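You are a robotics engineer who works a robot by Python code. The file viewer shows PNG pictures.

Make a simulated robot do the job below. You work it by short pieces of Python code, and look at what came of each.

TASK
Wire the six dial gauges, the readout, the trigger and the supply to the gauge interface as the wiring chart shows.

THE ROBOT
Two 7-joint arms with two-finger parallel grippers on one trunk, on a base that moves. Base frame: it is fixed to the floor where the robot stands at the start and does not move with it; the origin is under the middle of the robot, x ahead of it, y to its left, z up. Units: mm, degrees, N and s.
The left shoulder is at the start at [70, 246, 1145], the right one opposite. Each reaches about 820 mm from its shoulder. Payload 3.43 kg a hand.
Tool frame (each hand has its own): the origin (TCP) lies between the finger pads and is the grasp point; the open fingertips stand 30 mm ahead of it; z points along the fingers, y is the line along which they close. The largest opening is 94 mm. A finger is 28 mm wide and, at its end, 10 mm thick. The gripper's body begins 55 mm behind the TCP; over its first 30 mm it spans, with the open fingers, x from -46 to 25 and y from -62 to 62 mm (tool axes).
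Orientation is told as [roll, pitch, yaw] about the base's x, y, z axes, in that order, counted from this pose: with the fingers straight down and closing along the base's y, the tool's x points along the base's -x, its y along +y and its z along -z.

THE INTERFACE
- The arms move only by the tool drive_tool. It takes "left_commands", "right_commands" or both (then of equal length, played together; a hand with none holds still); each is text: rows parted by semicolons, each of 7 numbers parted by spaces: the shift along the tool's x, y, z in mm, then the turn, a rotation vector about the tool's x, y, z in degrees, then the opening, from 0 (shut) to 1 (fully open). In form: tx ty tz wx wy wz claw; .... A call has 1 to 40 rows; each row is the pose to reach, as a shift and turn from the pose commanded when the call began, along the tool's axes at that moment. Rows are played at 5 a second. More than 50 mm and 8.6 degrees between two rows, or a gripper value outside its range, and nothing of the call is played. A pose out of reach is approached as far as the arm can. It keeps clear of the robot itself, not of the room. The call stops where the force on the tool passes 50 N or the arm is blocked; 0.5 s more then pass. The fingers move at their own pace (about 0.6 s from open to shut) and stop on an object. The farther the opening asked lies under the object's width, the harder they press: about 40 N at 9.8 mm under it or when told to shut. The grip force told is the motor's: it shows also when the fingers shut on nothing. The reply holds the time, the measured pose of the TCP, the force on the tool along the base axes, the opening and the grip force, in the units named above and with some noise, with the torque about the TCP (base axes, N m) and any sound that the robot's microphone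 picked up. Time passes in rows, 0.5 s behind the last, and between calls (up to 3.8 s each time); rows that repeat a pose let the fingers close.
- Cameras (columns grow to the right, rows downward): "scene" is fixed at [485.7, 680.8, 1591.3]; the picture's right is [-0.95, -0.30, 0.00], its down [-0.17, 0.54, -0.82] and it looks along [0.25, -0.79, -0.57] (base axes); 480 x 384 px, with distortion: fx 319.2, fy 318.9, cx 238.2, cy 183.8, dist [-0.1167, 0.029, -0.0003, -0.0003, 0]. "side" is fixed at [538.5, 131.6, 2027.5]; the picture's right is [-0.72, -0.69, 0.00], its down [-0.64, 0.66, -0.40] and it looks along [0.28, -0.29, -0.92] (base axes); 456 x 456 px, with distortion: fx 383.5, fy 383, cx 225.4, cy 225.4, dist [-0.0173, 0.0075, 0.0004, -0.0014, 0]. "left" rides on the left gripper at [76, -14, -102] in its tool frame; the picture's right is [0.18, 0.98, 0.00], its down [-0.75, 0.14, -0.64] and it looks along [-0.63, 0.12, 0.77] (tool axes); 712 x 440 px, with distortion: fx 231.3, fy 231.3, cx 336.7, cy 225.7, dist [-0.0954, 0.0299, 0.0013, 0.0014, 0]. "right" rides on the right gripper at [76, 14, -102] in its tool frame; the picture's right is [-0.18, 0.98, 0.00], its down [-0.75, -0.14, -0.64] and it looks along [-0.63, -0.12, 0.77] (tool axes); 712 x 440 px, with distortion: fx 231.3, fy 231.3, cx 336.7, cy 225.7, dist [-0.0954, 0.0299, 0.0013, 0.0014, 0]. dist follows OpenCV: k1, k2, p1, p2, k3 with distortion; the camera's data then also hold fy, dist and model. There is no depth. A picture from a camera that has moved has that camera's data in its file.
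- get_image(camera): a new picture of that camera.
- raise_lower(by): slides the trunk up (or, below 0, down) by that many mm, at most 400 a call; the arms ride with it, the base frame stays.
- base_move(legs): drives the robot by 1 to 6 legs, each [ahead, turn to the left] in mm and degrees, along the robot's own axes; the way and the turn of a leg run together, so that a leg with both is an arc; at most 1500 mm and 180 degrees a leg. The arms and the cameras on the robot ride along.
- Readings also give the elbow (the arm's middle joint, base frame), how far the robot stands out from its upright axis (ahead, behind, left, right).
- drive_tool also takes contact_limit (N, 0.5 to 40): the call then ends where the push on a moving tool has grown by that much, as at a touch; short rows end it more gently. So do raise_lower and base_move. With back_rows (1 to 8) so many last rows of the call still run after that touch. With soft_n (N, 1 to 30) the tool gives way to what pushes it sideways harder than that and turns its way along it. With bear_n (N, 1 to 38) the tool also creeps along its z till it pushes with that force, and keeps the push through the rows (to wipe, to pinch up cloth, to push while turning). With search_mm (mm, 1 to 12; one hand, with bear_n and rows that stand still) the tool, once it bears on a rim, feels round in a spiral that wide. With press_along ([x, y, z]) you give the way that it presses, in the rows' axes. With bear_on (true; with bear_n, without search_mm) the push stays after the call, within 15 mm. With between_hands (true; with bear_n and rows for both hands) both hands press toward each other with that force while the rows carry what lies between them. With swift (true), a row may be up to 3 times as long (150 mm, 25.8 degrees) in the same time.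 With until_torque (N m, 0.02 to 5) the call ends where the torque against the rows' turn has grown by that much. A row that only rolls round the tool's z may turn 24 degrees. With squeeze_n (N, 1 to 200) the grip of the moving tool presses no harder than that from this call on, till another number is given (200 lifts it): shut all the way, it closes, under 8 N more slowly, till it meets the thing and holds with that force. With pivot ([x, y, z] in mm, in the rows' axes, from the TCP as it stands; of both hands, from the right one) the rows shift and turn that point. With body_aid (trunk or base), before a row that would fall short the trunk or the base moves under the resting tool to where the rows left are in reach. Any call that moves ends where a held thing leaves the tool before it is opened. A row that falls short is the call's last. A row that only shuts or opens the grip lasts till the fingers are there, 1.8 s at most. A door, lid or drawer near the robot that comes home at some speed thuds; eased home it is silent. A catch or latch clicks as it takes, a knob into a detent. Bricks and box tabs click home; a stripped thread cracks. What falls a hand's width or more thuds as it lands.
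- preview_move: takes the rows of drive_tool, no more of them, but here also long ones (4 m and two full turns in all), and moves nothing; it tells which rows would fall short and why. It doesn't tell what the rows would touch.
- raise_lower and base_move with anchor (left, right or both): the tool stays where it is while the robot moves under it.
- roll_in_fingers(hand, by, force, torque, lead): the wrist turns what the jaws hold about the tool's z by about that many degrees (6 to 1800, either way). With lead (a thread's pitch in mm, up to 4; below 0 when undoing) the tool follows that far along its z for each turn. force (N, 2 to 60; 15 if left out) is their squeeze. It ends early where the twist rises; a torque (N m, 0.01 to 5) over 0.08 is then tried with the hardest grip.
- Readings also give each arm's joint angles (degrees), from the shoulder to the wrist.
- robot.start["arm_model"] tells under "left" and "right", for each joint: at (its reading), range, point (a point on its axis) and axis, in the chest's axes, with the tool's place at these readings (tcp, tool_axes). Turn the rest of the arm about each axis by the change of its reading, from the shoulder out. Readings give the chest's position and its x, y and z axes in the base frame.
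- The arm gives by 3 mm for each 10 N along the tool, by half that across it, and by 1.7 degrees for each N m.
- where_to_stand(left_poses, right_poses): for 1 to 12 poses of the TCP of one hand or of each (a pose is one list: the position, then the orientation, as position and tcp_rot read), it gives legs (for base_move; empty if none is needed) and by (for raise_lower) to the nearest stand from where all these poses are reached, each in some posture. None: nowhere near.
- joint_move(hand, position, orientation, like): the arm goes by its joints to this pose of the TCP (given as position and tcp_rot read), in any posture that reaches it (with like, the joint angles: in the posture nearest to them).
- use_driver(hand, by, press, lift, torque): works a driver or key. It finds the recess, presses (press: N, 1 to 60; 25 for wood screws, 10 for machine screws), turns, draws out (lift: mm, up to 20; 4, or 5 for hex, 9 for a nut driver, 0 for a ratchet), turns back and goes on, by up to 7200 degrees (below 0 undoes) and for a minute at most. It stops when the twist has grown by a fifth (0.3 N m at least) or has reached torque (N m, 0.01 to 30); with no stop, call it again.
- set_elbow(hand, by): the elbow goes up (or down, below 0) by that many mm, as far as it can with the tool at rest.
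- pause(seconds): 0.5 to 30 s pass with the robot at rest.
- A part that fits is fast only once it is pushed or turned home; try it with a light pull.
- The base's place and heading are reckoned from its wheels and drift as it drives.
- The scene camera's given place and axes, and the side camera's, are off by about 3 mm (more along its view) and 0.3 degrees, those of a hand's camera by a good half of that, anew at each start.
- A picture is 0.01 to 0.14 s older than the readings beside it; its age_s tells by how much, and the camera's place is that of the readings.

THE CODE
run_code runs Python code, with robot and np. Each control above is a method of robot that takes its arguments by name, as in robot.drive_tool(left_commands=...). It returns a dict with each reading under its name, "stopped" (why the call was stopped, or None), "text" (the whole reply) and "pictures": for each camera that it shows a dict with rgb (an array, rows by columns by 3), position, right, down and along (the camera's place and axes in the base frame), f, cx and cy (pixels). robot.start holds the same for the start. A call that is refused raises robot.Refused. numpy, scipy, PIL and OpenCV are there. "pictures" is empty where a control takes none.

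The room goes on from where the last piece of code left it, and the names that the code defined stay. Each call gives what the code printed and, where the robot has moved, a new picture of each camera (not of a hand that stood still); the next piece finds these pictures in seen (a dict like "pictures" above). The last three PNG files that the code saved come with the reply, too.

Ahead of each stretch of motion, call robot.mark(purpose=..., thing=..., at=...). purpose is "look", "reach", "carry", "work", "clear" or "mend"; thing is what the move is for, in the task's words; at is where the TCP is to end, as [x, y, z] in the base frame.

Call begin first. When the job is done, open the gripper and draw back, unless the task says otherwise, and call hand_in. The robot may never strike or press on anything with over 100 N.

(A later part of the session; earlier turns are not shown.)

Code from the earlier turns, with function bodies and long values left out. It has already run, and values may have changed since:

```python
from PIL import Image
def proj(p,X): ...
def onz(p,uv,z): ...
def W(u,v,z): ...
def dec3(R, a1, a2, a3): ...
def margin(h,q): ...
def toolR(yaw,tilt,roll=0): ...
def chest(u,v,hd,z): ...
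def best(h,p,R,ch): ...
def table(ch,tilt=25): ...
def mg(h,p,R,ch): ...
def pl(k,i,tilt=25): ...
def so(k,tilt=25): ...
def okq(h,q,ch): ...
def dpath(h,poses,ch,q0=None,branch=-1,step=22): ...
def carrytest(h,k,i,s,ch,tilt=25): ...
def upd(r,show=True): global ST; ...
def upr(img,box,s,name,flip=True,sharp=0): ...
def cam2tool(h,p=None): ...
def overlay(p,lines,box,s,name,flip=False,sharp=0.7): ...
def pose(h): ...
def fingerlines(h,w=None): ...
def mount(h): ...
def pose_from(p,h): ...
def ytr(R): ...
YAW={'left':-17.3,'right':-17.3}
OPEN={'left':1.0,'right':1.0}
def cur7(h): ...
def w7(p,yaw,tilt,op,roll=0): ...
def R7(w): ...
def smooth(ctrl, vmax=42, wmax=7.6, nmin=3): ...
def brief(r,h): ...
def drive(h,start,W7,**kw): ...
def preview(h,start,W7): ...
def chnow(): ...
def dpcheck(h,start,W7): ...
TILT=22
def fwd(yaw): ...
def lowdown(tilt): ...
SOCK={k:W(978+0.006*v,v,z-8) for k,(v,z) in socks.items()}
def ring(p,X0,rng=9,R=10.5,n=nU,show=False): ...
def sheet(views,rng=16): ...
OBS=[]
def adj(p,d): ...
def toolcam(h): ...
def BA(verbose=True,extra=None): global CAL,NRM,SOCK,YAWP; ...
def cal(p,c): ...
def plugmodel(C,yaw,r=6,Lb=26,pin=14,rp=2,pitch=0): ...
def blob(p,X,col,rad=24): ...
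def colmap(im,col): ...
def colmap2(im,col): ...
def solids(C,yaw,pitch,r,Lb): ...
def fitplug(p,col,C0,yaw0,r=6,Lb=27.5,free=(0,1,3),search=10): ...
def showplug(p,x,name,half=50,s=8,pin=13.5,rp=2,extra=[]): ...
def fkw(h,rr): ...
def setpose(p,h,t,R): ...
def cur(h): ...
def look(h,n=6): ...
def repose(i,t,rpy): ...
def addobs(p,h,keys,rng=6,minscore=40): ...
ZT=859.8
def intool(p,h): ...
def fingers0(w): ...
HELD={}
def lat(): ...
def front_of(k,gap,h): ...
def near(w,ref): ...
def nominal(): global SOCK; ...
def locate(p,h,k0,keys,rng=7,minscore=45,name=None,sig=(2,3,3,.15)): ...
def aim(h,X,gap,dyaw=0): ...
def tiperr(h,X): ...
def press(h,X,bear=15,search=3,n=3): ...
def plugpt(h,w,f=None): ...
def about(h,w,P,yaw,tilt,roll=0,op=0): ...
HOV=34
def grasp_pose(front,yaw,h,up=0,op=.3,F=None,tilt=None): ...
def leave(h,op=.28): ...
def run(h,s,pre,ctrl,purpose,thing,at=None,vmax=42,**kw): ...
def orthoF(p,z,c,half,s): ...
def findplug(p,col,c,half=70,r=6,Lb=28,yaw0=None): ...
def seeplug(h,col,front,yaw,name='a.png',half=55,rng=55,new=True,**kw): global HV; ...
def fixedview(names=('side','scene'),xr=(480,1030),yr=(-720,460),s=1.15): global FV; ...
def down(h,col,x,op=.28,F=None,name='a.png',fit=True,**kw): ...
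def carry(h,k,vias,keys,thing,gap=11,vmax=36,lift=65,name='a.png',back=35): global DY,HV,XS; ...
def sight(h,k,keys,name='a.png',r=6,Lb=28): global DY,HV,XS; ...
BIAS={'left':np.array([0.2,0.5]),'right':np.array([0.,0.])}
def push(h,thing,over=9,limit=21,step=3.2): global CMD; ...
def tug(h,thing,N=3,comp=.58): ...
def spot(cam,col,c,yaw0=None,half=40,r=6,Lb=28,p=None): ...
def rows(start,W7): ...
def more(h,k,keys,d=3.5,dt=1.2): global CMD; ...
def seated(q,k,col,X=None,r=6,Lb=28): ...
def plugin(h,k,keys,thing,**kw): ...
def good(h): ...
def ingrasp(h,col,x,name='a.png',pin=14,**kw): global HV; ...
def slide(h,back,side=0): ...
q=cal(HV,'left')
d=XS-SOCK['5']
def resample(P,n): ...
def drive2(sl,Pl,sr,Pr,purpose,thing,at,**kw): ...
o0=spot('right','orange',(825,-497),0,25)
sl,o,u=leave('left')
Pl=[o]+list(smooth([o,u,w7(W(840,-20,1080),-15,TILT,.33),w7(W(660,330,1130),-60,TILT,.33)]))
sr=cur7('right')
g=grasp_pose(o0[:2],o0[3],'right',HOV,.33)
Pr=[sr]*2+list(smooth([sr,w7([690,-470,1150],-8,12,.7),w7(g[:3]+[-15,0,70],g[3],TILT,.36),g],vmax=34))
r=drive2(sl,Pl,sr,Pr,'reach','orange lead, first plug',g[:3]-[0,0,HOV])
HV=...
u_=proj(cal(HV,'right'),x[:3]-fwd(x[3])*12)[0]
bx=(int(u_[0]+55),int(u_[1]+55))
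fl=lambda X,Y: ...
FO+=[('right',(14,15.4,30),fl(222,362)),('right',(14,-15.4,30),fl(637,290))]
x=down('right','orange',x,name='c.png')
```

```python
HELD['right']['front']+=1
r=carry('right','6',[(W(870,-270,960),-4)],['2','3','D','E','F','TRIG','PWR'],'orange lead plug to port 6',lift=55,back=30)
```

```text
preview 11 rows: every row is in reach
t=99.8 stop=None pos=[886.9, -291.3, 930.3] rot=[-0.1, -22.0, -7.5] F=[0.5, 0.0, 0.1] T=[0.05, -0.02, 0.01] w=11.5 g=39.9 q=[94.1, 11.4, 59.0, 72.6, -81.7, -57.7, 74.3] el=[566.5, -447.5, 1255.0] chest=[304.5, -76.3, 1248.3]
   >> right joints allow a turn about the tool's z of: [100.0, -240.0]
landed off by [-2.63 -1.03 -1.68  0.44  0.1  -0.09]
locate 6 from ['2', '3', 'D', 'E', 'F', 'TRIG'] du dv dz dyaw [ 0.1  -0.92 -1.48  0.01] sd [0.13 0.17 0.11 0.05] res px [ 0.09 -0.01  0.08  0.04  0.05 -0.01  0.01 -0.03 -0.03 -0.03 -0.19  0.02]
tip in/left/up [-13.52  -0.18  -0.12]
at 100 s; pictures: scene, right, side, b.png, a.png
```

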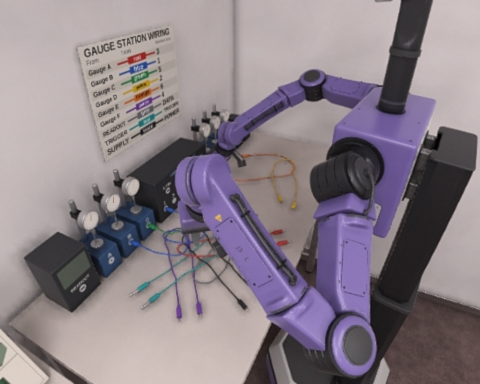

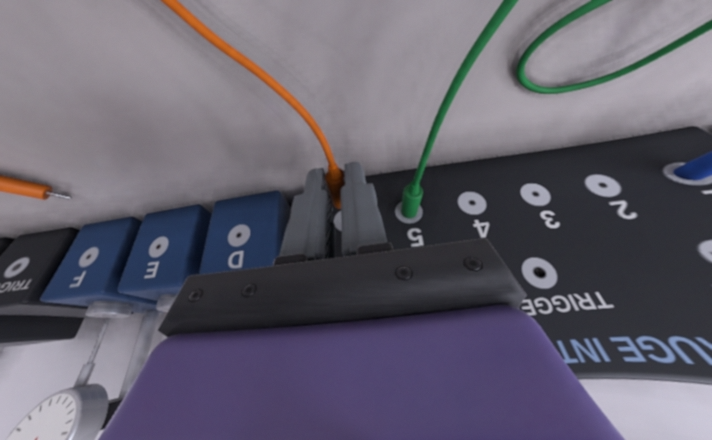

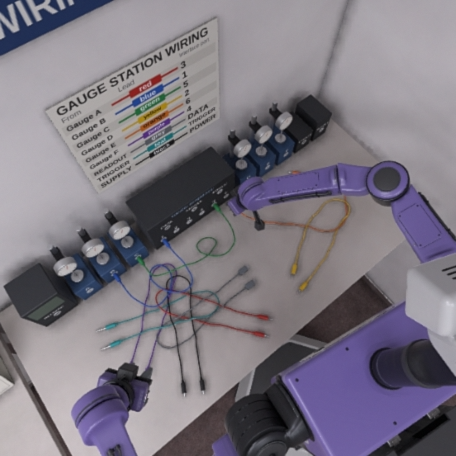

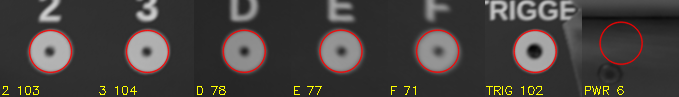

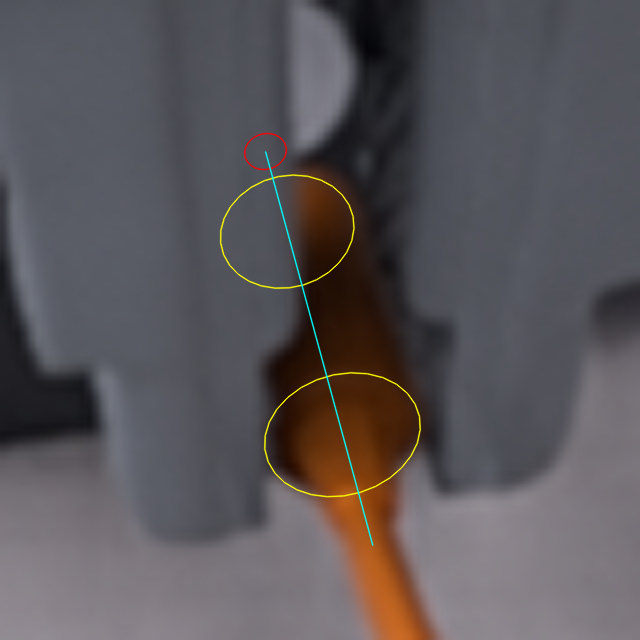

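```python
BIAS['right']=np.array([0.4,0.])
plugin('right','6',['2','3','D','E','F','TRIG'],'orange lead plug in port 6')
fixedview(('side',),s=1.2).save('c.png')
```

```text
t=103.4 stop=stopped in row 14 (right hand): the force on the tool changed by as much as was asked; the commanded pose now lies on the row's line, as far along as the tool got pos=[915.1, -293.6, 930.8] rot=[-0.1, -21.0, -8.1] F=[-5.8, -1.4, 4.5] T=[-0.03, 0.13, -0.08] w=11.5 g=39.5 q=[91.1, 6.6, 60.6, 60.3, -75.3, -59.4, 66.1] el=[576.7, -425.4, 1240.0] chest=[304.0, -75.3, 1248.4]
   >> right joints allow a turn about the tool's z of: [110.0, -240.0] | heard: snap | stopped in row 14 (right hand): the force on the tool changed by as much as was asked; the commanded pose now lies on the row's line, as far along as the tool got
tip in/left/up [14.25  1.01 -0.35] mean F [-20.91, 1.79, -2.79]
locate 6 from ['2', '3', 'D', 'E', 'F', 'TRIG'] du dv dz dyaw [ 0.35  0.2  -1.42  0.08] sd [0.09 0.16 0.09 0.04] res px [ 0.1   0.02  0.11 -0.02  0.12 -0.05  0.01  0.   -0.07 -0.03 -0.32  0.06]
tip in/left/up [14.   -0.11 -0.42]
t=104.3 stop=None pos=[914.2, -293.8, 930.1] rot=[0.1, -22.2, -8.5] F=[6.1, -1.7, 2.5] T=[-0.05, -0.19, 0.02] w=11.5 g=40.2 q=[92.1, 7.5, 59.5, 63.1, -77.6, -57.4, 68.5] el=[574.1, -428.5, 1242.2] chest=[306.9, -76.9, 1247.8]
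   >> right joints allow a turn about the tool's z of: [140.0, -240.0]
PULL N 4.6 [ 4.44 -1.46  3.19] depth 14.00 -> [13.71 -0.59 -0.24]
at 104 s; pictures: scene, right, side, b.png, a.png, c.png
```

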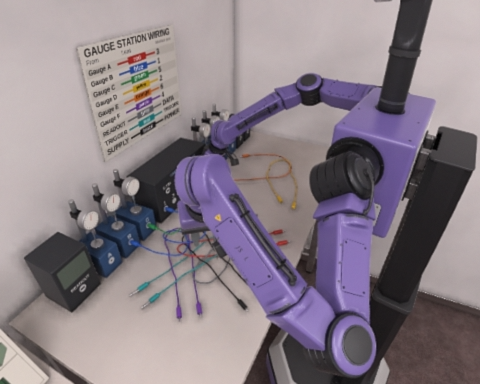

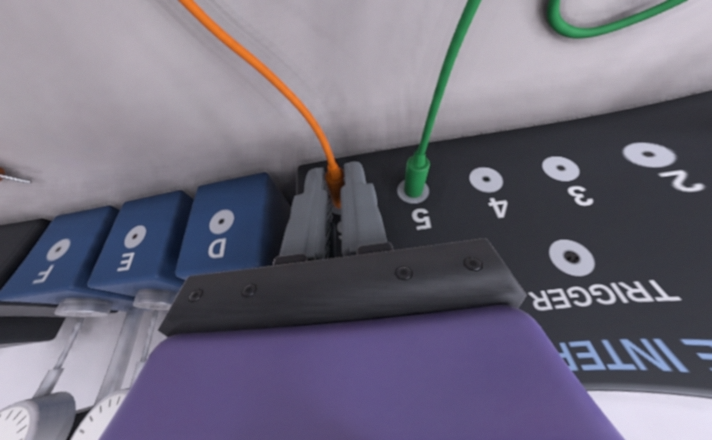

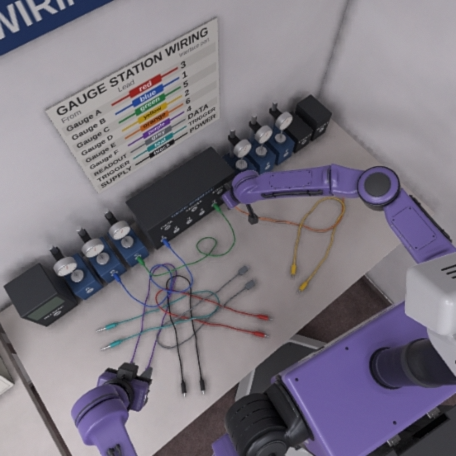

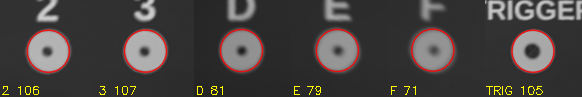

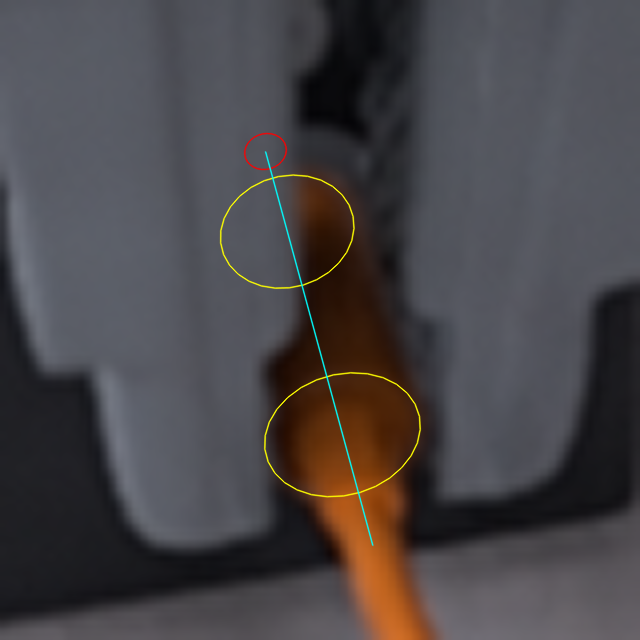

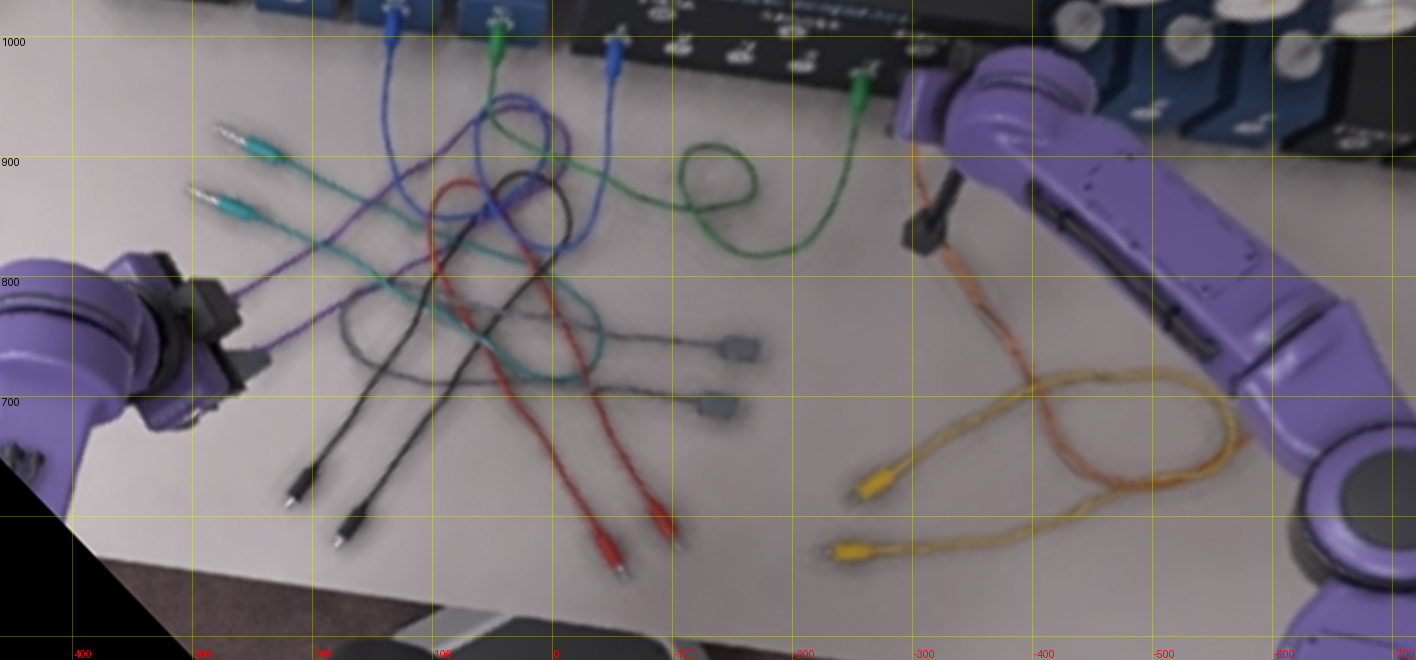

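```python
q=cal(look('right'),'right'); tp,fr=onz(q,(30,182),ZT+6),onz(q,(2,174),ZT+6); print(tp,fr)
o1=spot('scene','orange',(830,-545),0,45)
fr=np.r_[o1[:2]]; yw=np.degrees(np.arctan2(*(tp[:2]-o1[:2]+fwd(o1[3])[:2]*14)[::-1])); print(yw)
fr=tp[:2]-fwd(o1[3])[:2]*14
s,o,u=leave('right'); g=near(grasp_pose(fr,o1[3],'right',HOV,.33),0)
ctrl=[o,u,w7(W(865,-300,1000),0,TILT,.33),w7(g[:3]+[0,0,50],g[3],TILT,.33),g]
r=run('right',s,[o],ctrl,'reach','orange lead, second plug',at=g[:3]-[0,0,HOV])
if r: x=seeplug('right','orange',fr,o1[3],rng=35)
```

```text
[ 864.26 -533.41  865.8 ] [ 853.69 -536.29  865.8 ]
scene orange score 203 [ 858.07 -541.84  865.8    29.99]
40.09970869260729
preview 13 rows: every row is in reach
t=108.5 stop=None pos=[827.8, -554.1, 926.1] rot=[0.0, -21.5, 30.2] F=[0.2, -0.3, 0.8] T=[0.01, -0.01, 0.01] w=30.4 g=0.0 q=[86.4, 45.5, 69.7, 66.7, -54.6, -57.8, -18.7] el=[453.6, -579.1, 1226.0] chest=[307.1, -75.8, 1249.8]
   >> right joints allow a turn about the tool's z of: [240.0, -160.0]
landed off by [-0.95 -0.2  -0.76  0.21 -0.5   0.  ]
plug [ 852.38 -541.49  865.8    35.46    0.      6.     28.  ]
at 109 s; pictures: scene, right, side, a.png
```

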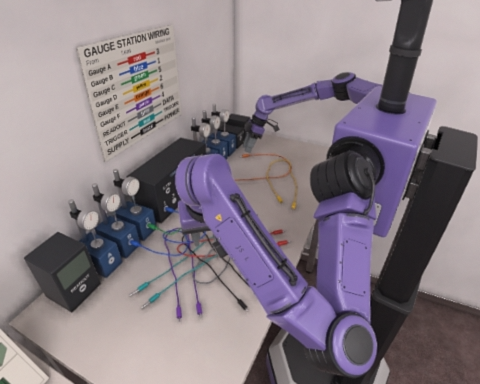

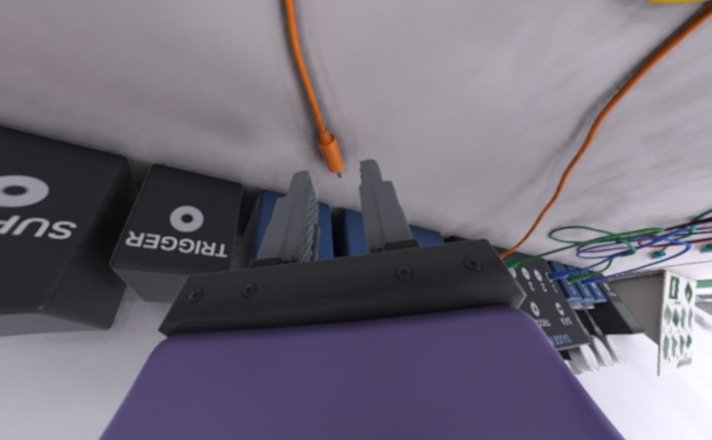

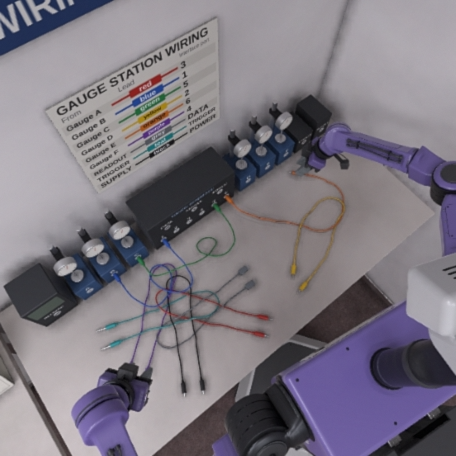

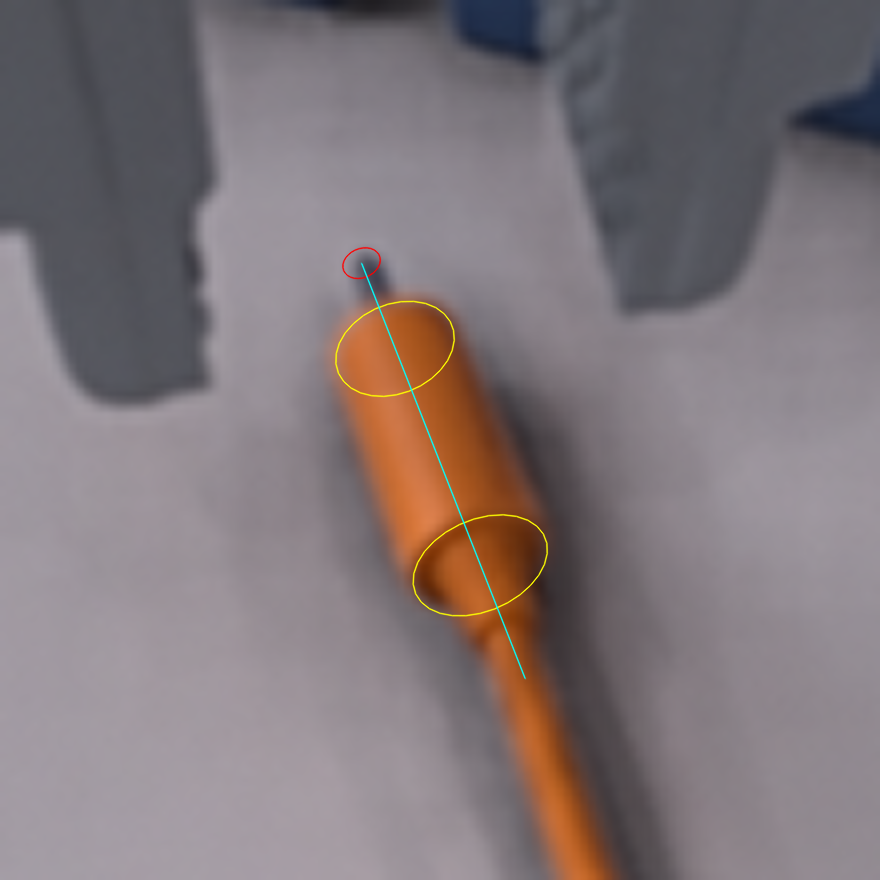

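```python
x=down('right','orange',x,name='c.png')
if good('right'):
    HELD['right']['front']+=1
    r=carry('right','E',[(W(885,-385,945),5)],['D','F','T','S','PWR','4','3'],'orange lead plug to gauge E',lift=45,back=22)
```

```text
t=111.5 stop=stopped in row 10 (right hand): the force on the tool changed by as much as was asked; the commanded pose now lies on the row's line, as far along as the tool got pos=[830.3, -557.2, 893.9] rot=[0.2, -22.0, 35.5] F=[0.5, -0.4, -0.3] T=[0.0, 0.03, -0.01] w=26.7 g=0.0 q=[81.0, 42.0, 71.6, 59.0, -50.5, -57.2, -30.4] el=[467.0, -566.5, 1204.7] chest=[307.1, -75.8, 1249.7]
   >> right joints allow a turn about the tool's z of: [240.0, -150.0] | stopped in row 10 (right hand): the force on the tool changed by as much as was asked; the commanded pose now lies on the row's line, as far along as the tool got
off [-0.09 -0.05  1.04  0.11  0.    0.19]
in fingers: front 25.7 side 0.2 dyaw -0.5 z off 1.0
preview 10 rows: every row is in reach
t=114.3 stop=None pos=[865.0, -467.3, 928.5] rot=[0.0, -22.0, -7.8] F=[0.4, -0.2, 0.0] T=[-0.03, 0.01, -0.01] w=11.2 g=40.2 q=[97.7, 31.4, 52.8, 75.6, -76.3, -48.3, 50.6] el=[508.7, -535.4, 1263.8] chest=[305.4, -76.4, 1247.9]
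   >> right joints allow a turn about the tool's z of: [210.0, -220.0]
landed off by [-0.62  1.38 -3.48  0.18 -0.    0.  ]
locate E from ['D', 'F', 'T', 'S', 'PWR'] du dv dz dyaw [ 0.45  0.19 -1.71  0.04] sd [0.11 0.18 0.11 0.05] res px [-0.02  0.02 -0.1  -0.03  0.02 -0.09  0.07 -0.15  0.02  0.16]
tip in/left/up [-12.25   1.21  -1.77]
at 114 s; pictures: scene, right, side, c.png, b.png, a.png
```

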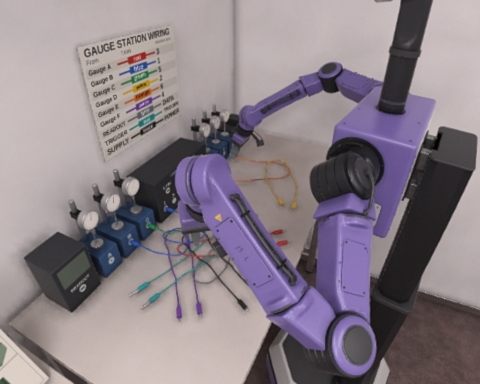

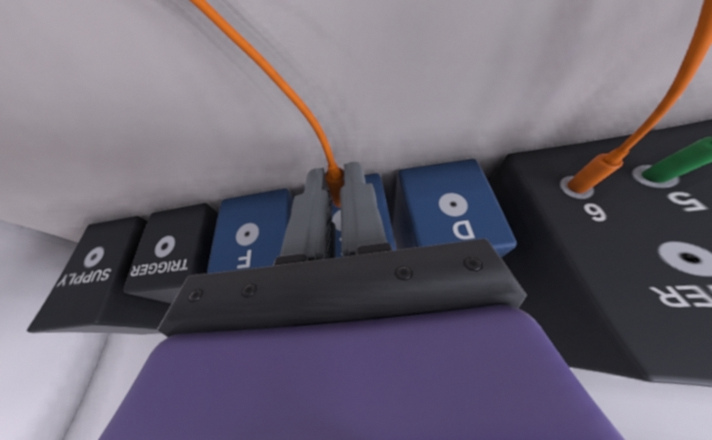

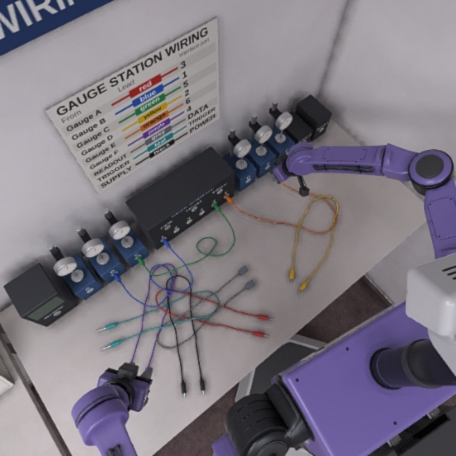

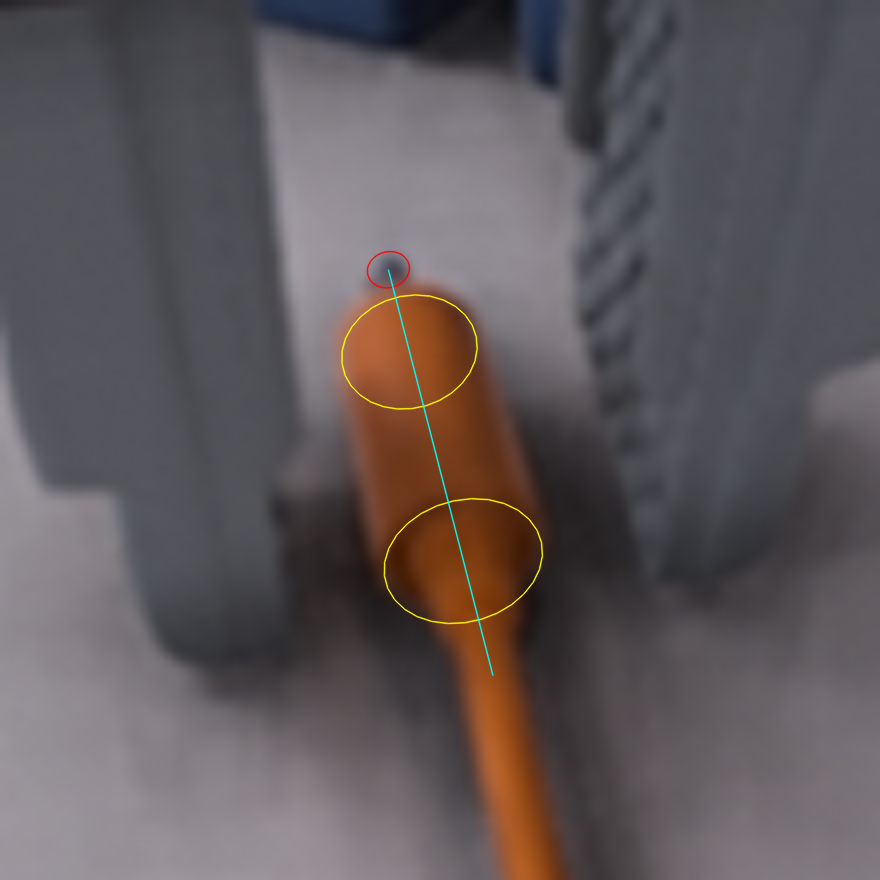

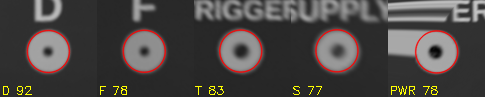

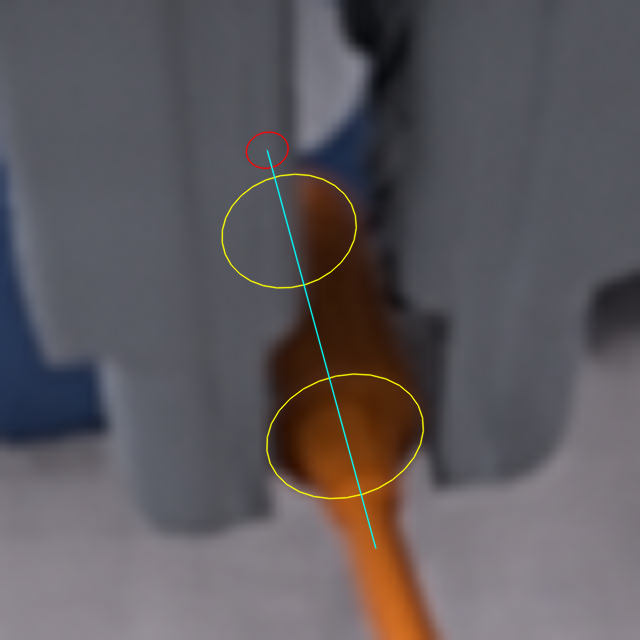

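```python
BIAS['right']=np.array([0.1,-0.2])
plugin('right','E',['D','F','T','S'],'orange lead plug in gauge E',over=8)
fixedview(('side','scene'),xr=(480,960),yr=(-650,-100),s=1.9).save('c.png')
```

```text
t=117.0 stop=None pos=[889.2, -471.8, 931.7] rot=[0.1, -21.6, -7.9] F=[-18.7, 5.4, -0.8] T=[0.15, 0.47, 0.06] w=11.2 g=39.8 q=[94.2, 26.5, 55.6, 64.6, -69.2, -50.7, 43.1] el=[524.1, -515.7, 1248.0] chest=[301.6, -74.4, 1246.4]
   >> right joints allow a turn about the tool's z of: [190.0, -210.0] | heard: snap
tip in/left/up [12.15  0.11  1.15] mean F [-18.52, 6.33, -1.77]
locate E from ['D', 'F', 'T', 'S'] du dv dz dyaw [-1.04  0.06 -0.75  0.08] sd [0.23 0.17 0.15 0.07] res px [ 0.06  0.18 -0.08 -0.   -0.07 -0.06  0.08 -0.13]
tip in/left/up [13.64  0.25  0.19]
t=117.9 stop=None pos=[888.8, -471.4, 931.3] rot=[0.1, -22.4, -8.1] F=[7.6, 0.9, -1.9] T=[0.01, -0.12, 0.07] w=11.2 g=40.0 q=[96.0, 27.8, 53.8, 68.2, -72.0, -48.6, 46.3] el=[519.6, -521.1, 1258.0] chest=[306.1, -76.3, 1247.1]
   >> right joints allow a turn about the tool's z of: [200.0, -220.0]
PULL N 5.8 [ 5.81 -0.27 -2.61] depth 13.64 -> [13.56  0.44  0.36]
at 118 s; pictures: scene, right, side, b.png, a.png, c.png
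```

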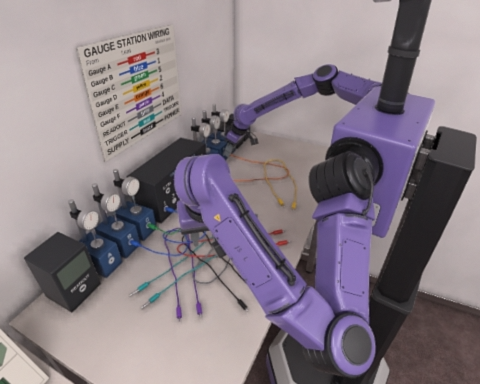

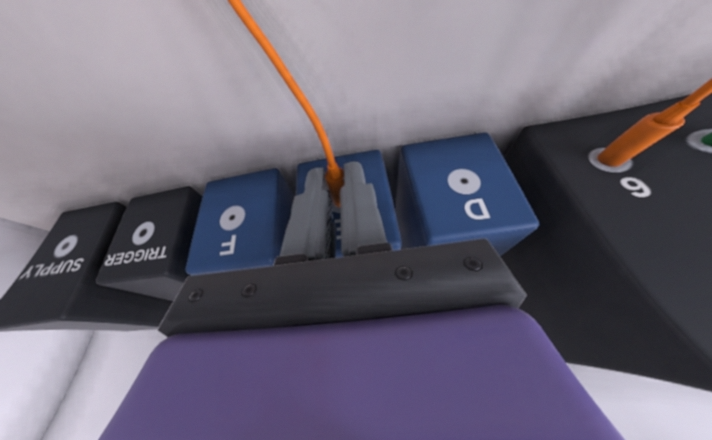

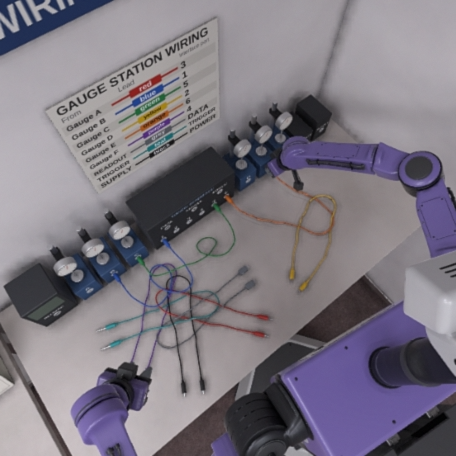

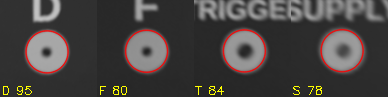

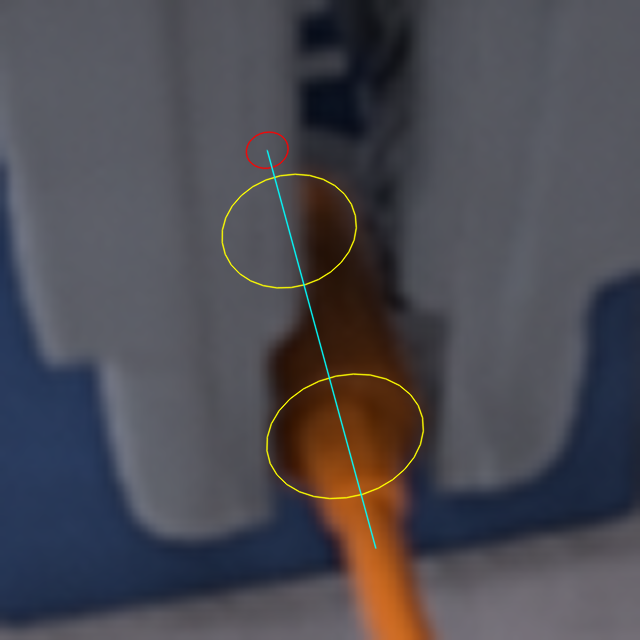

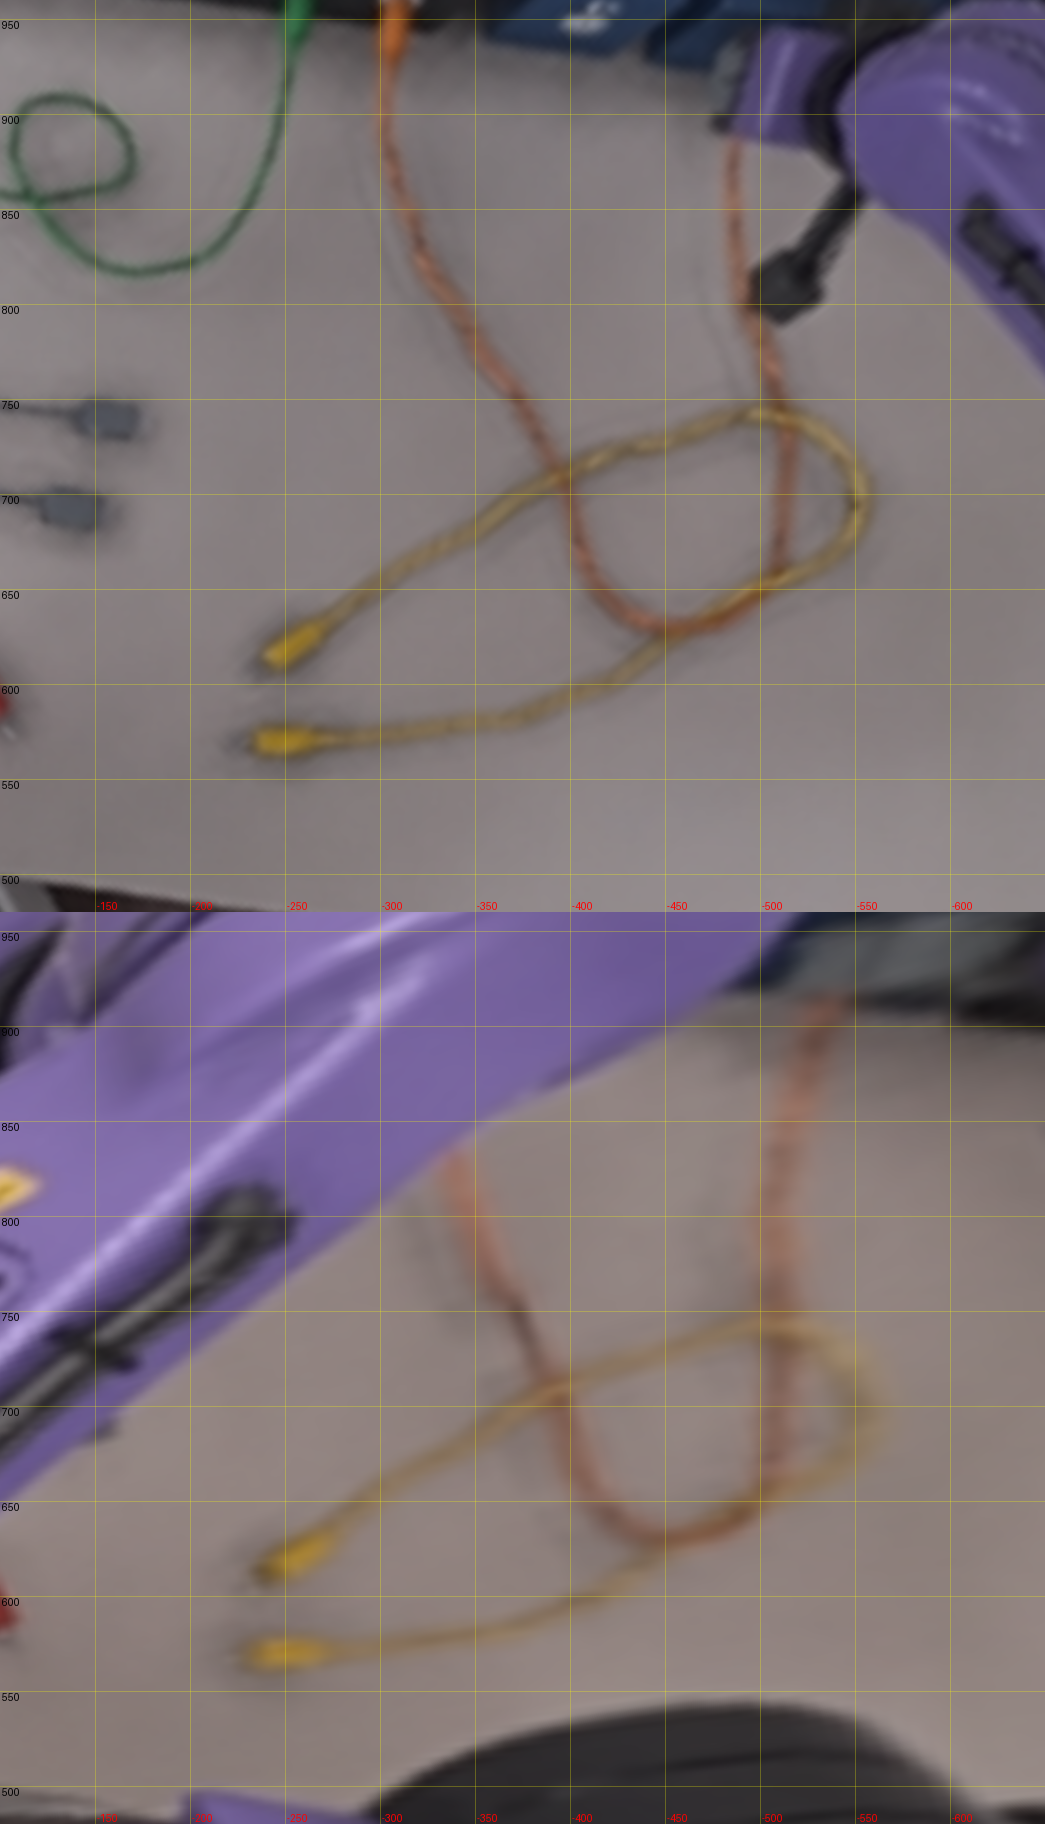

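```python
COMP={'left':.62,'right':.55}
_tug=tug
def tug(h,thing,N=3): return _tug(h,thing,N,COMP[h])
y1=spot('side','yellow',(570,-250),90,22); y0=spot('side','yellow',(618,-252),120,22)
off=np.array([-4.,-2,0,0]); y1=y1[:4]+off*[.5,.5,0,0]
s,o,u=leave('right'); g=near(grasp_pose(y1[:2],y1[3],'right',HOV,.33),60)
ctrl=[o,u,w7(W(800,-330,1030),15,TILT,.33),w7(g[:3]+[0,0,60],g[3]-5,TILT,.33),g]
path=np.array([o]+list(smooth(ctrl))); dpcheck('right',s,path)
r=run('right',s,[o],ctrl,'reach','yellow lead, first plug',at=g[:3]-[0,0,HOV])
if r: x=seeplug('right','yellow',y1[:2],y1[3],rng=22)
```

```text
side yellow score 265 [ 570.05 -235.98  865.8    91.6 ]
side yellow score 268 [ 612.39 -242.56  865.8   124.95]
dp margin 8.35659301223285 [ 86.69  56.37  64.21 132.84 -82.4  -60.72 -18.2 ]
preview 19 rows: every row is in reach
t=122.9 stop=None pos=[564.8, -263.3, 925.9] rot=[0.2, -21.8, 91.5] F=[-0.7, 0.7, 0.0] T=[0.0, 0.01, 0.01] w=30.0 g=0.1 q=[99.9, 51.7, 51.0, 133.5, -81.2, -51.8, -19.1] el=[425.8, -595.4, 1260.6] chest=[306.5, -75.6, 1246.5]
   >> right joints allow a turn about the tool's z of: [330.0, -150.0]
landed off by [-4.    0.67 -0.96 -0.03 -0.2   0.19]
plug [ 565.47 -236.2   865.8    92.12    0.      6.     28.  ]
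at 123 s; pictures: scene, right, side, a.png
```

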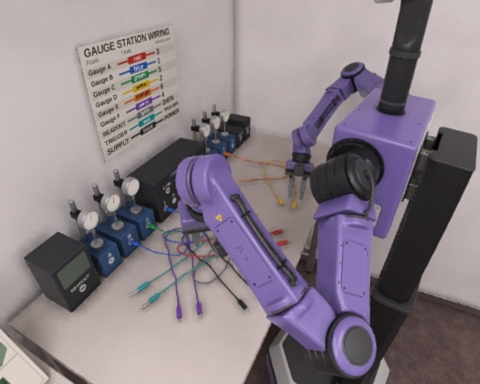

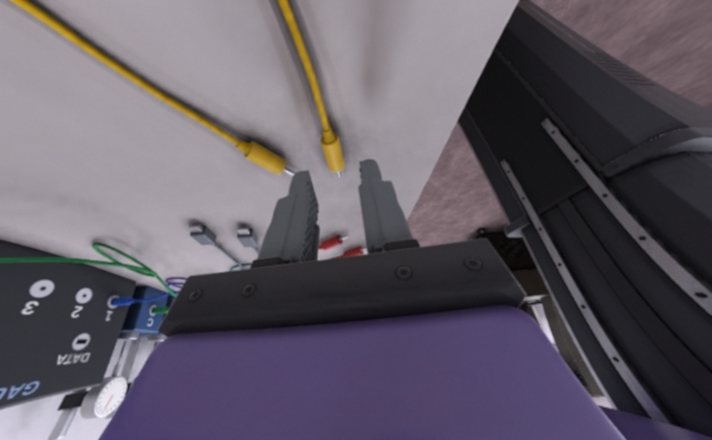

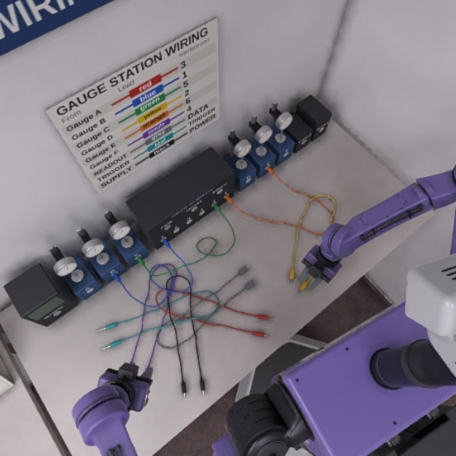

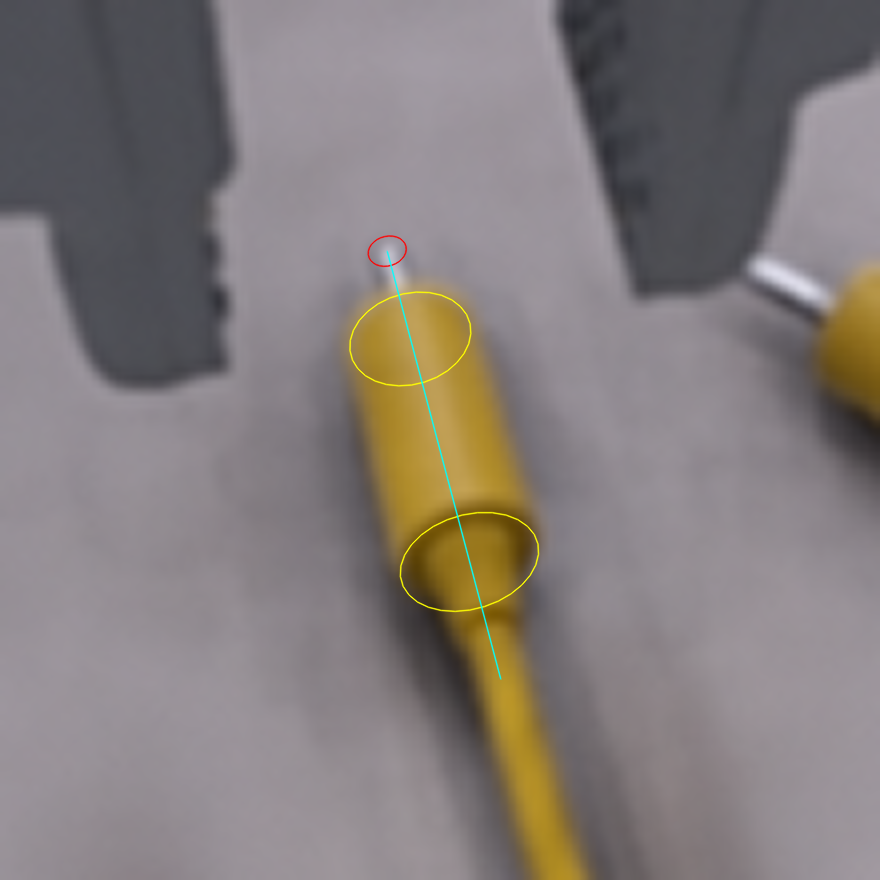

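```python
x=down('right','yellow',x,name='c.png')
if good('right'):
    HELD['right']['front']+=1
    r=carry('right','D',[(W(720,-240,1000),45),(W(840,-259,975),0)],['E','F','T','S','4','3','2','PWR','TRIG'],'yellow lead plug to gauge D')
```

```text
t=125.8 stop=stopped in row 10 (right hand): the force on the tool changed by as much as was asked; the commanded pose now lies on the row's line, as far along as the tool got pos=[566.6, -264.6, 893.2] rot=[0.0, -22.3, 92.1] F=[0.6, 0.0, 0.1] T=[0.01, 0.0, 0.01] w=26.5 g=0.2 q=[95.4, 49.2, 49.3, 129.4, -86.1, -47.1, -21.2] el=[434.5, -588.6, 1244.6] chest=[306.7, -75.5, 1246.6]
   >> right joints allow a turn about the tool's z of: [190.0, -150.0] | stopped in row 10 (right hand): the force on the tool changed by as much as was asked; the commanded pose now lies on the row's line, as far along as the tool got
off [ 0.13 -1.42  0.34 -0.02  0.3   0.  ]
in fingers: front 27.0 side 0.7 dyaw -0.1 z off 0.3
preview 20 rows: every row is in reach
t=130.5 stop=None pos=[877.7, -383.8, 933.4] rot=[0.0, -22.4, -8.0] F=[-0.2, -0.1, -1.0] T=[0.01, 0.03, 0.01] w=10.7 g=39.9 q=[98.3, 21.8, 53.3, 76.4, -79.1, -51.0, 64.1] el=[542.5, -493.9, 1270.8] chest=[305.4, -75.9, 1246.9]
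   >> right joints allow a turn about the tool's z of: [110.0, -230.0]
landed off by [ 1.56  0.52  1.41 -0.02  0.1   0.  ]
locate D from ['E', 'F', 'T', 'S', '4', '3', 'PWR'] du dv dz dyaw [-0.25 -0.79 -0.48  0.07] sd [0.1  0.18 0.11 0.04] res px [-0.04 -0.15  0.04 -0.1   0.09 -0.18 -0.02 -0.14 -0.05  0.13  0.26  0.18 -0.4   0.12]
tip in/left/up [-9.22  1.5   1.97]
at 131 s; pictures: scene, right, side, c.png, b.png, a.png
```

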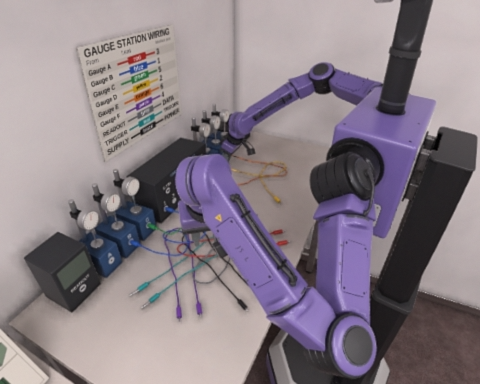

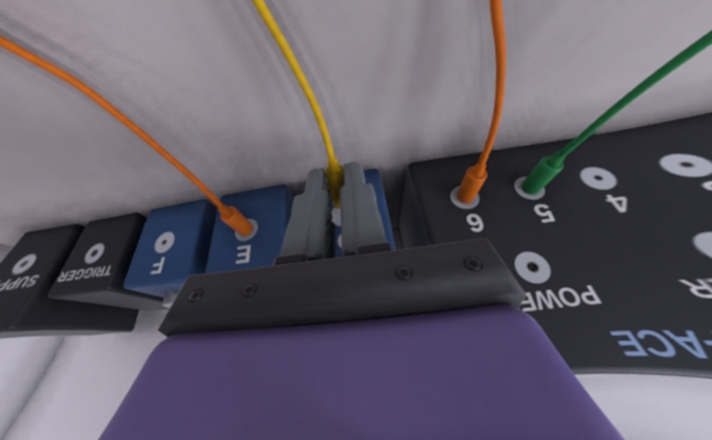

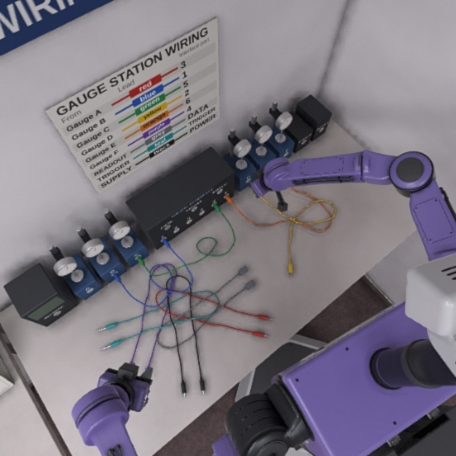

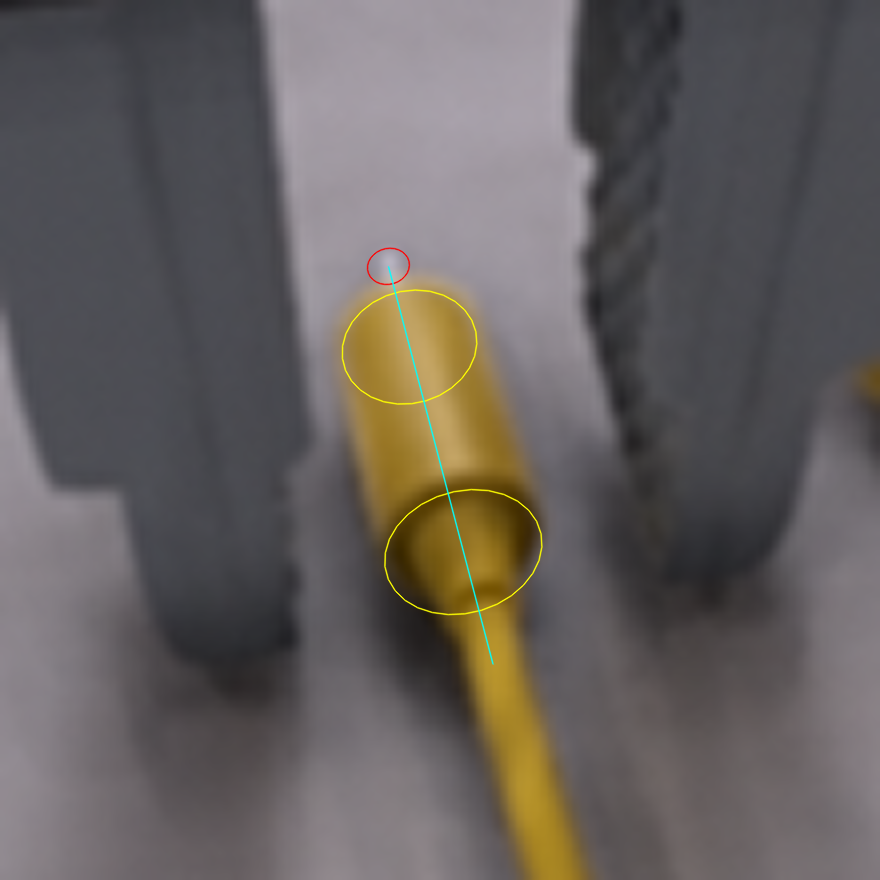

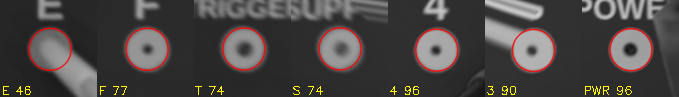

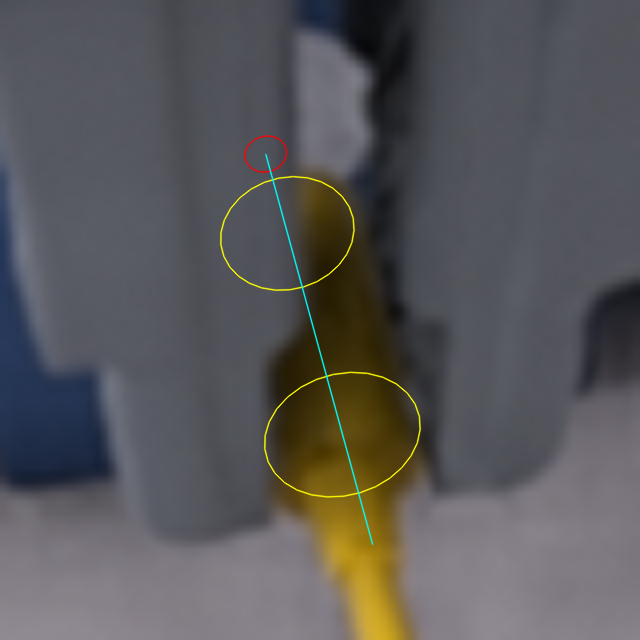

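```python
def handzoom(h,p,pl,name=None,box=None,s=14,gain=1.7,pin=14):
    g=HELD[h]; q=cal(setpose(p,h,np.zeros(3),toolR(0,g['tilt'])),h); q=dict(q); q['f32']=255*(q['f32']/255)**(1/gain)
    box=box or (312,155,362,225)
    a=overlay(q,[],box,s,None,flip=True,sharp=1); b=overlay(q,plugmodel(np.array(pl[:3],float),pl[3],g.get('r',6),g.get('Lb',28),pin,2,pl[4]),box,s,None,flip=True,sharp=1)
    im=np.hstack([a,b]); 
    if name: Image.fromarray(im).save(name)
    return im
H=look('right',16); g=HELD['right']; print(g)
handzoom('right',H,[g['front']-1,0,-g['down'],0,0],'a.png');
```

```text
{'front': np.float64(28.404309265113007), 'pin': 14, 'down': np.float64(27.068677784979535), 'tilt': np.float64(22.3), 'r': 6, 'Lb': 28}
at 131 s; pictures: a.png
```

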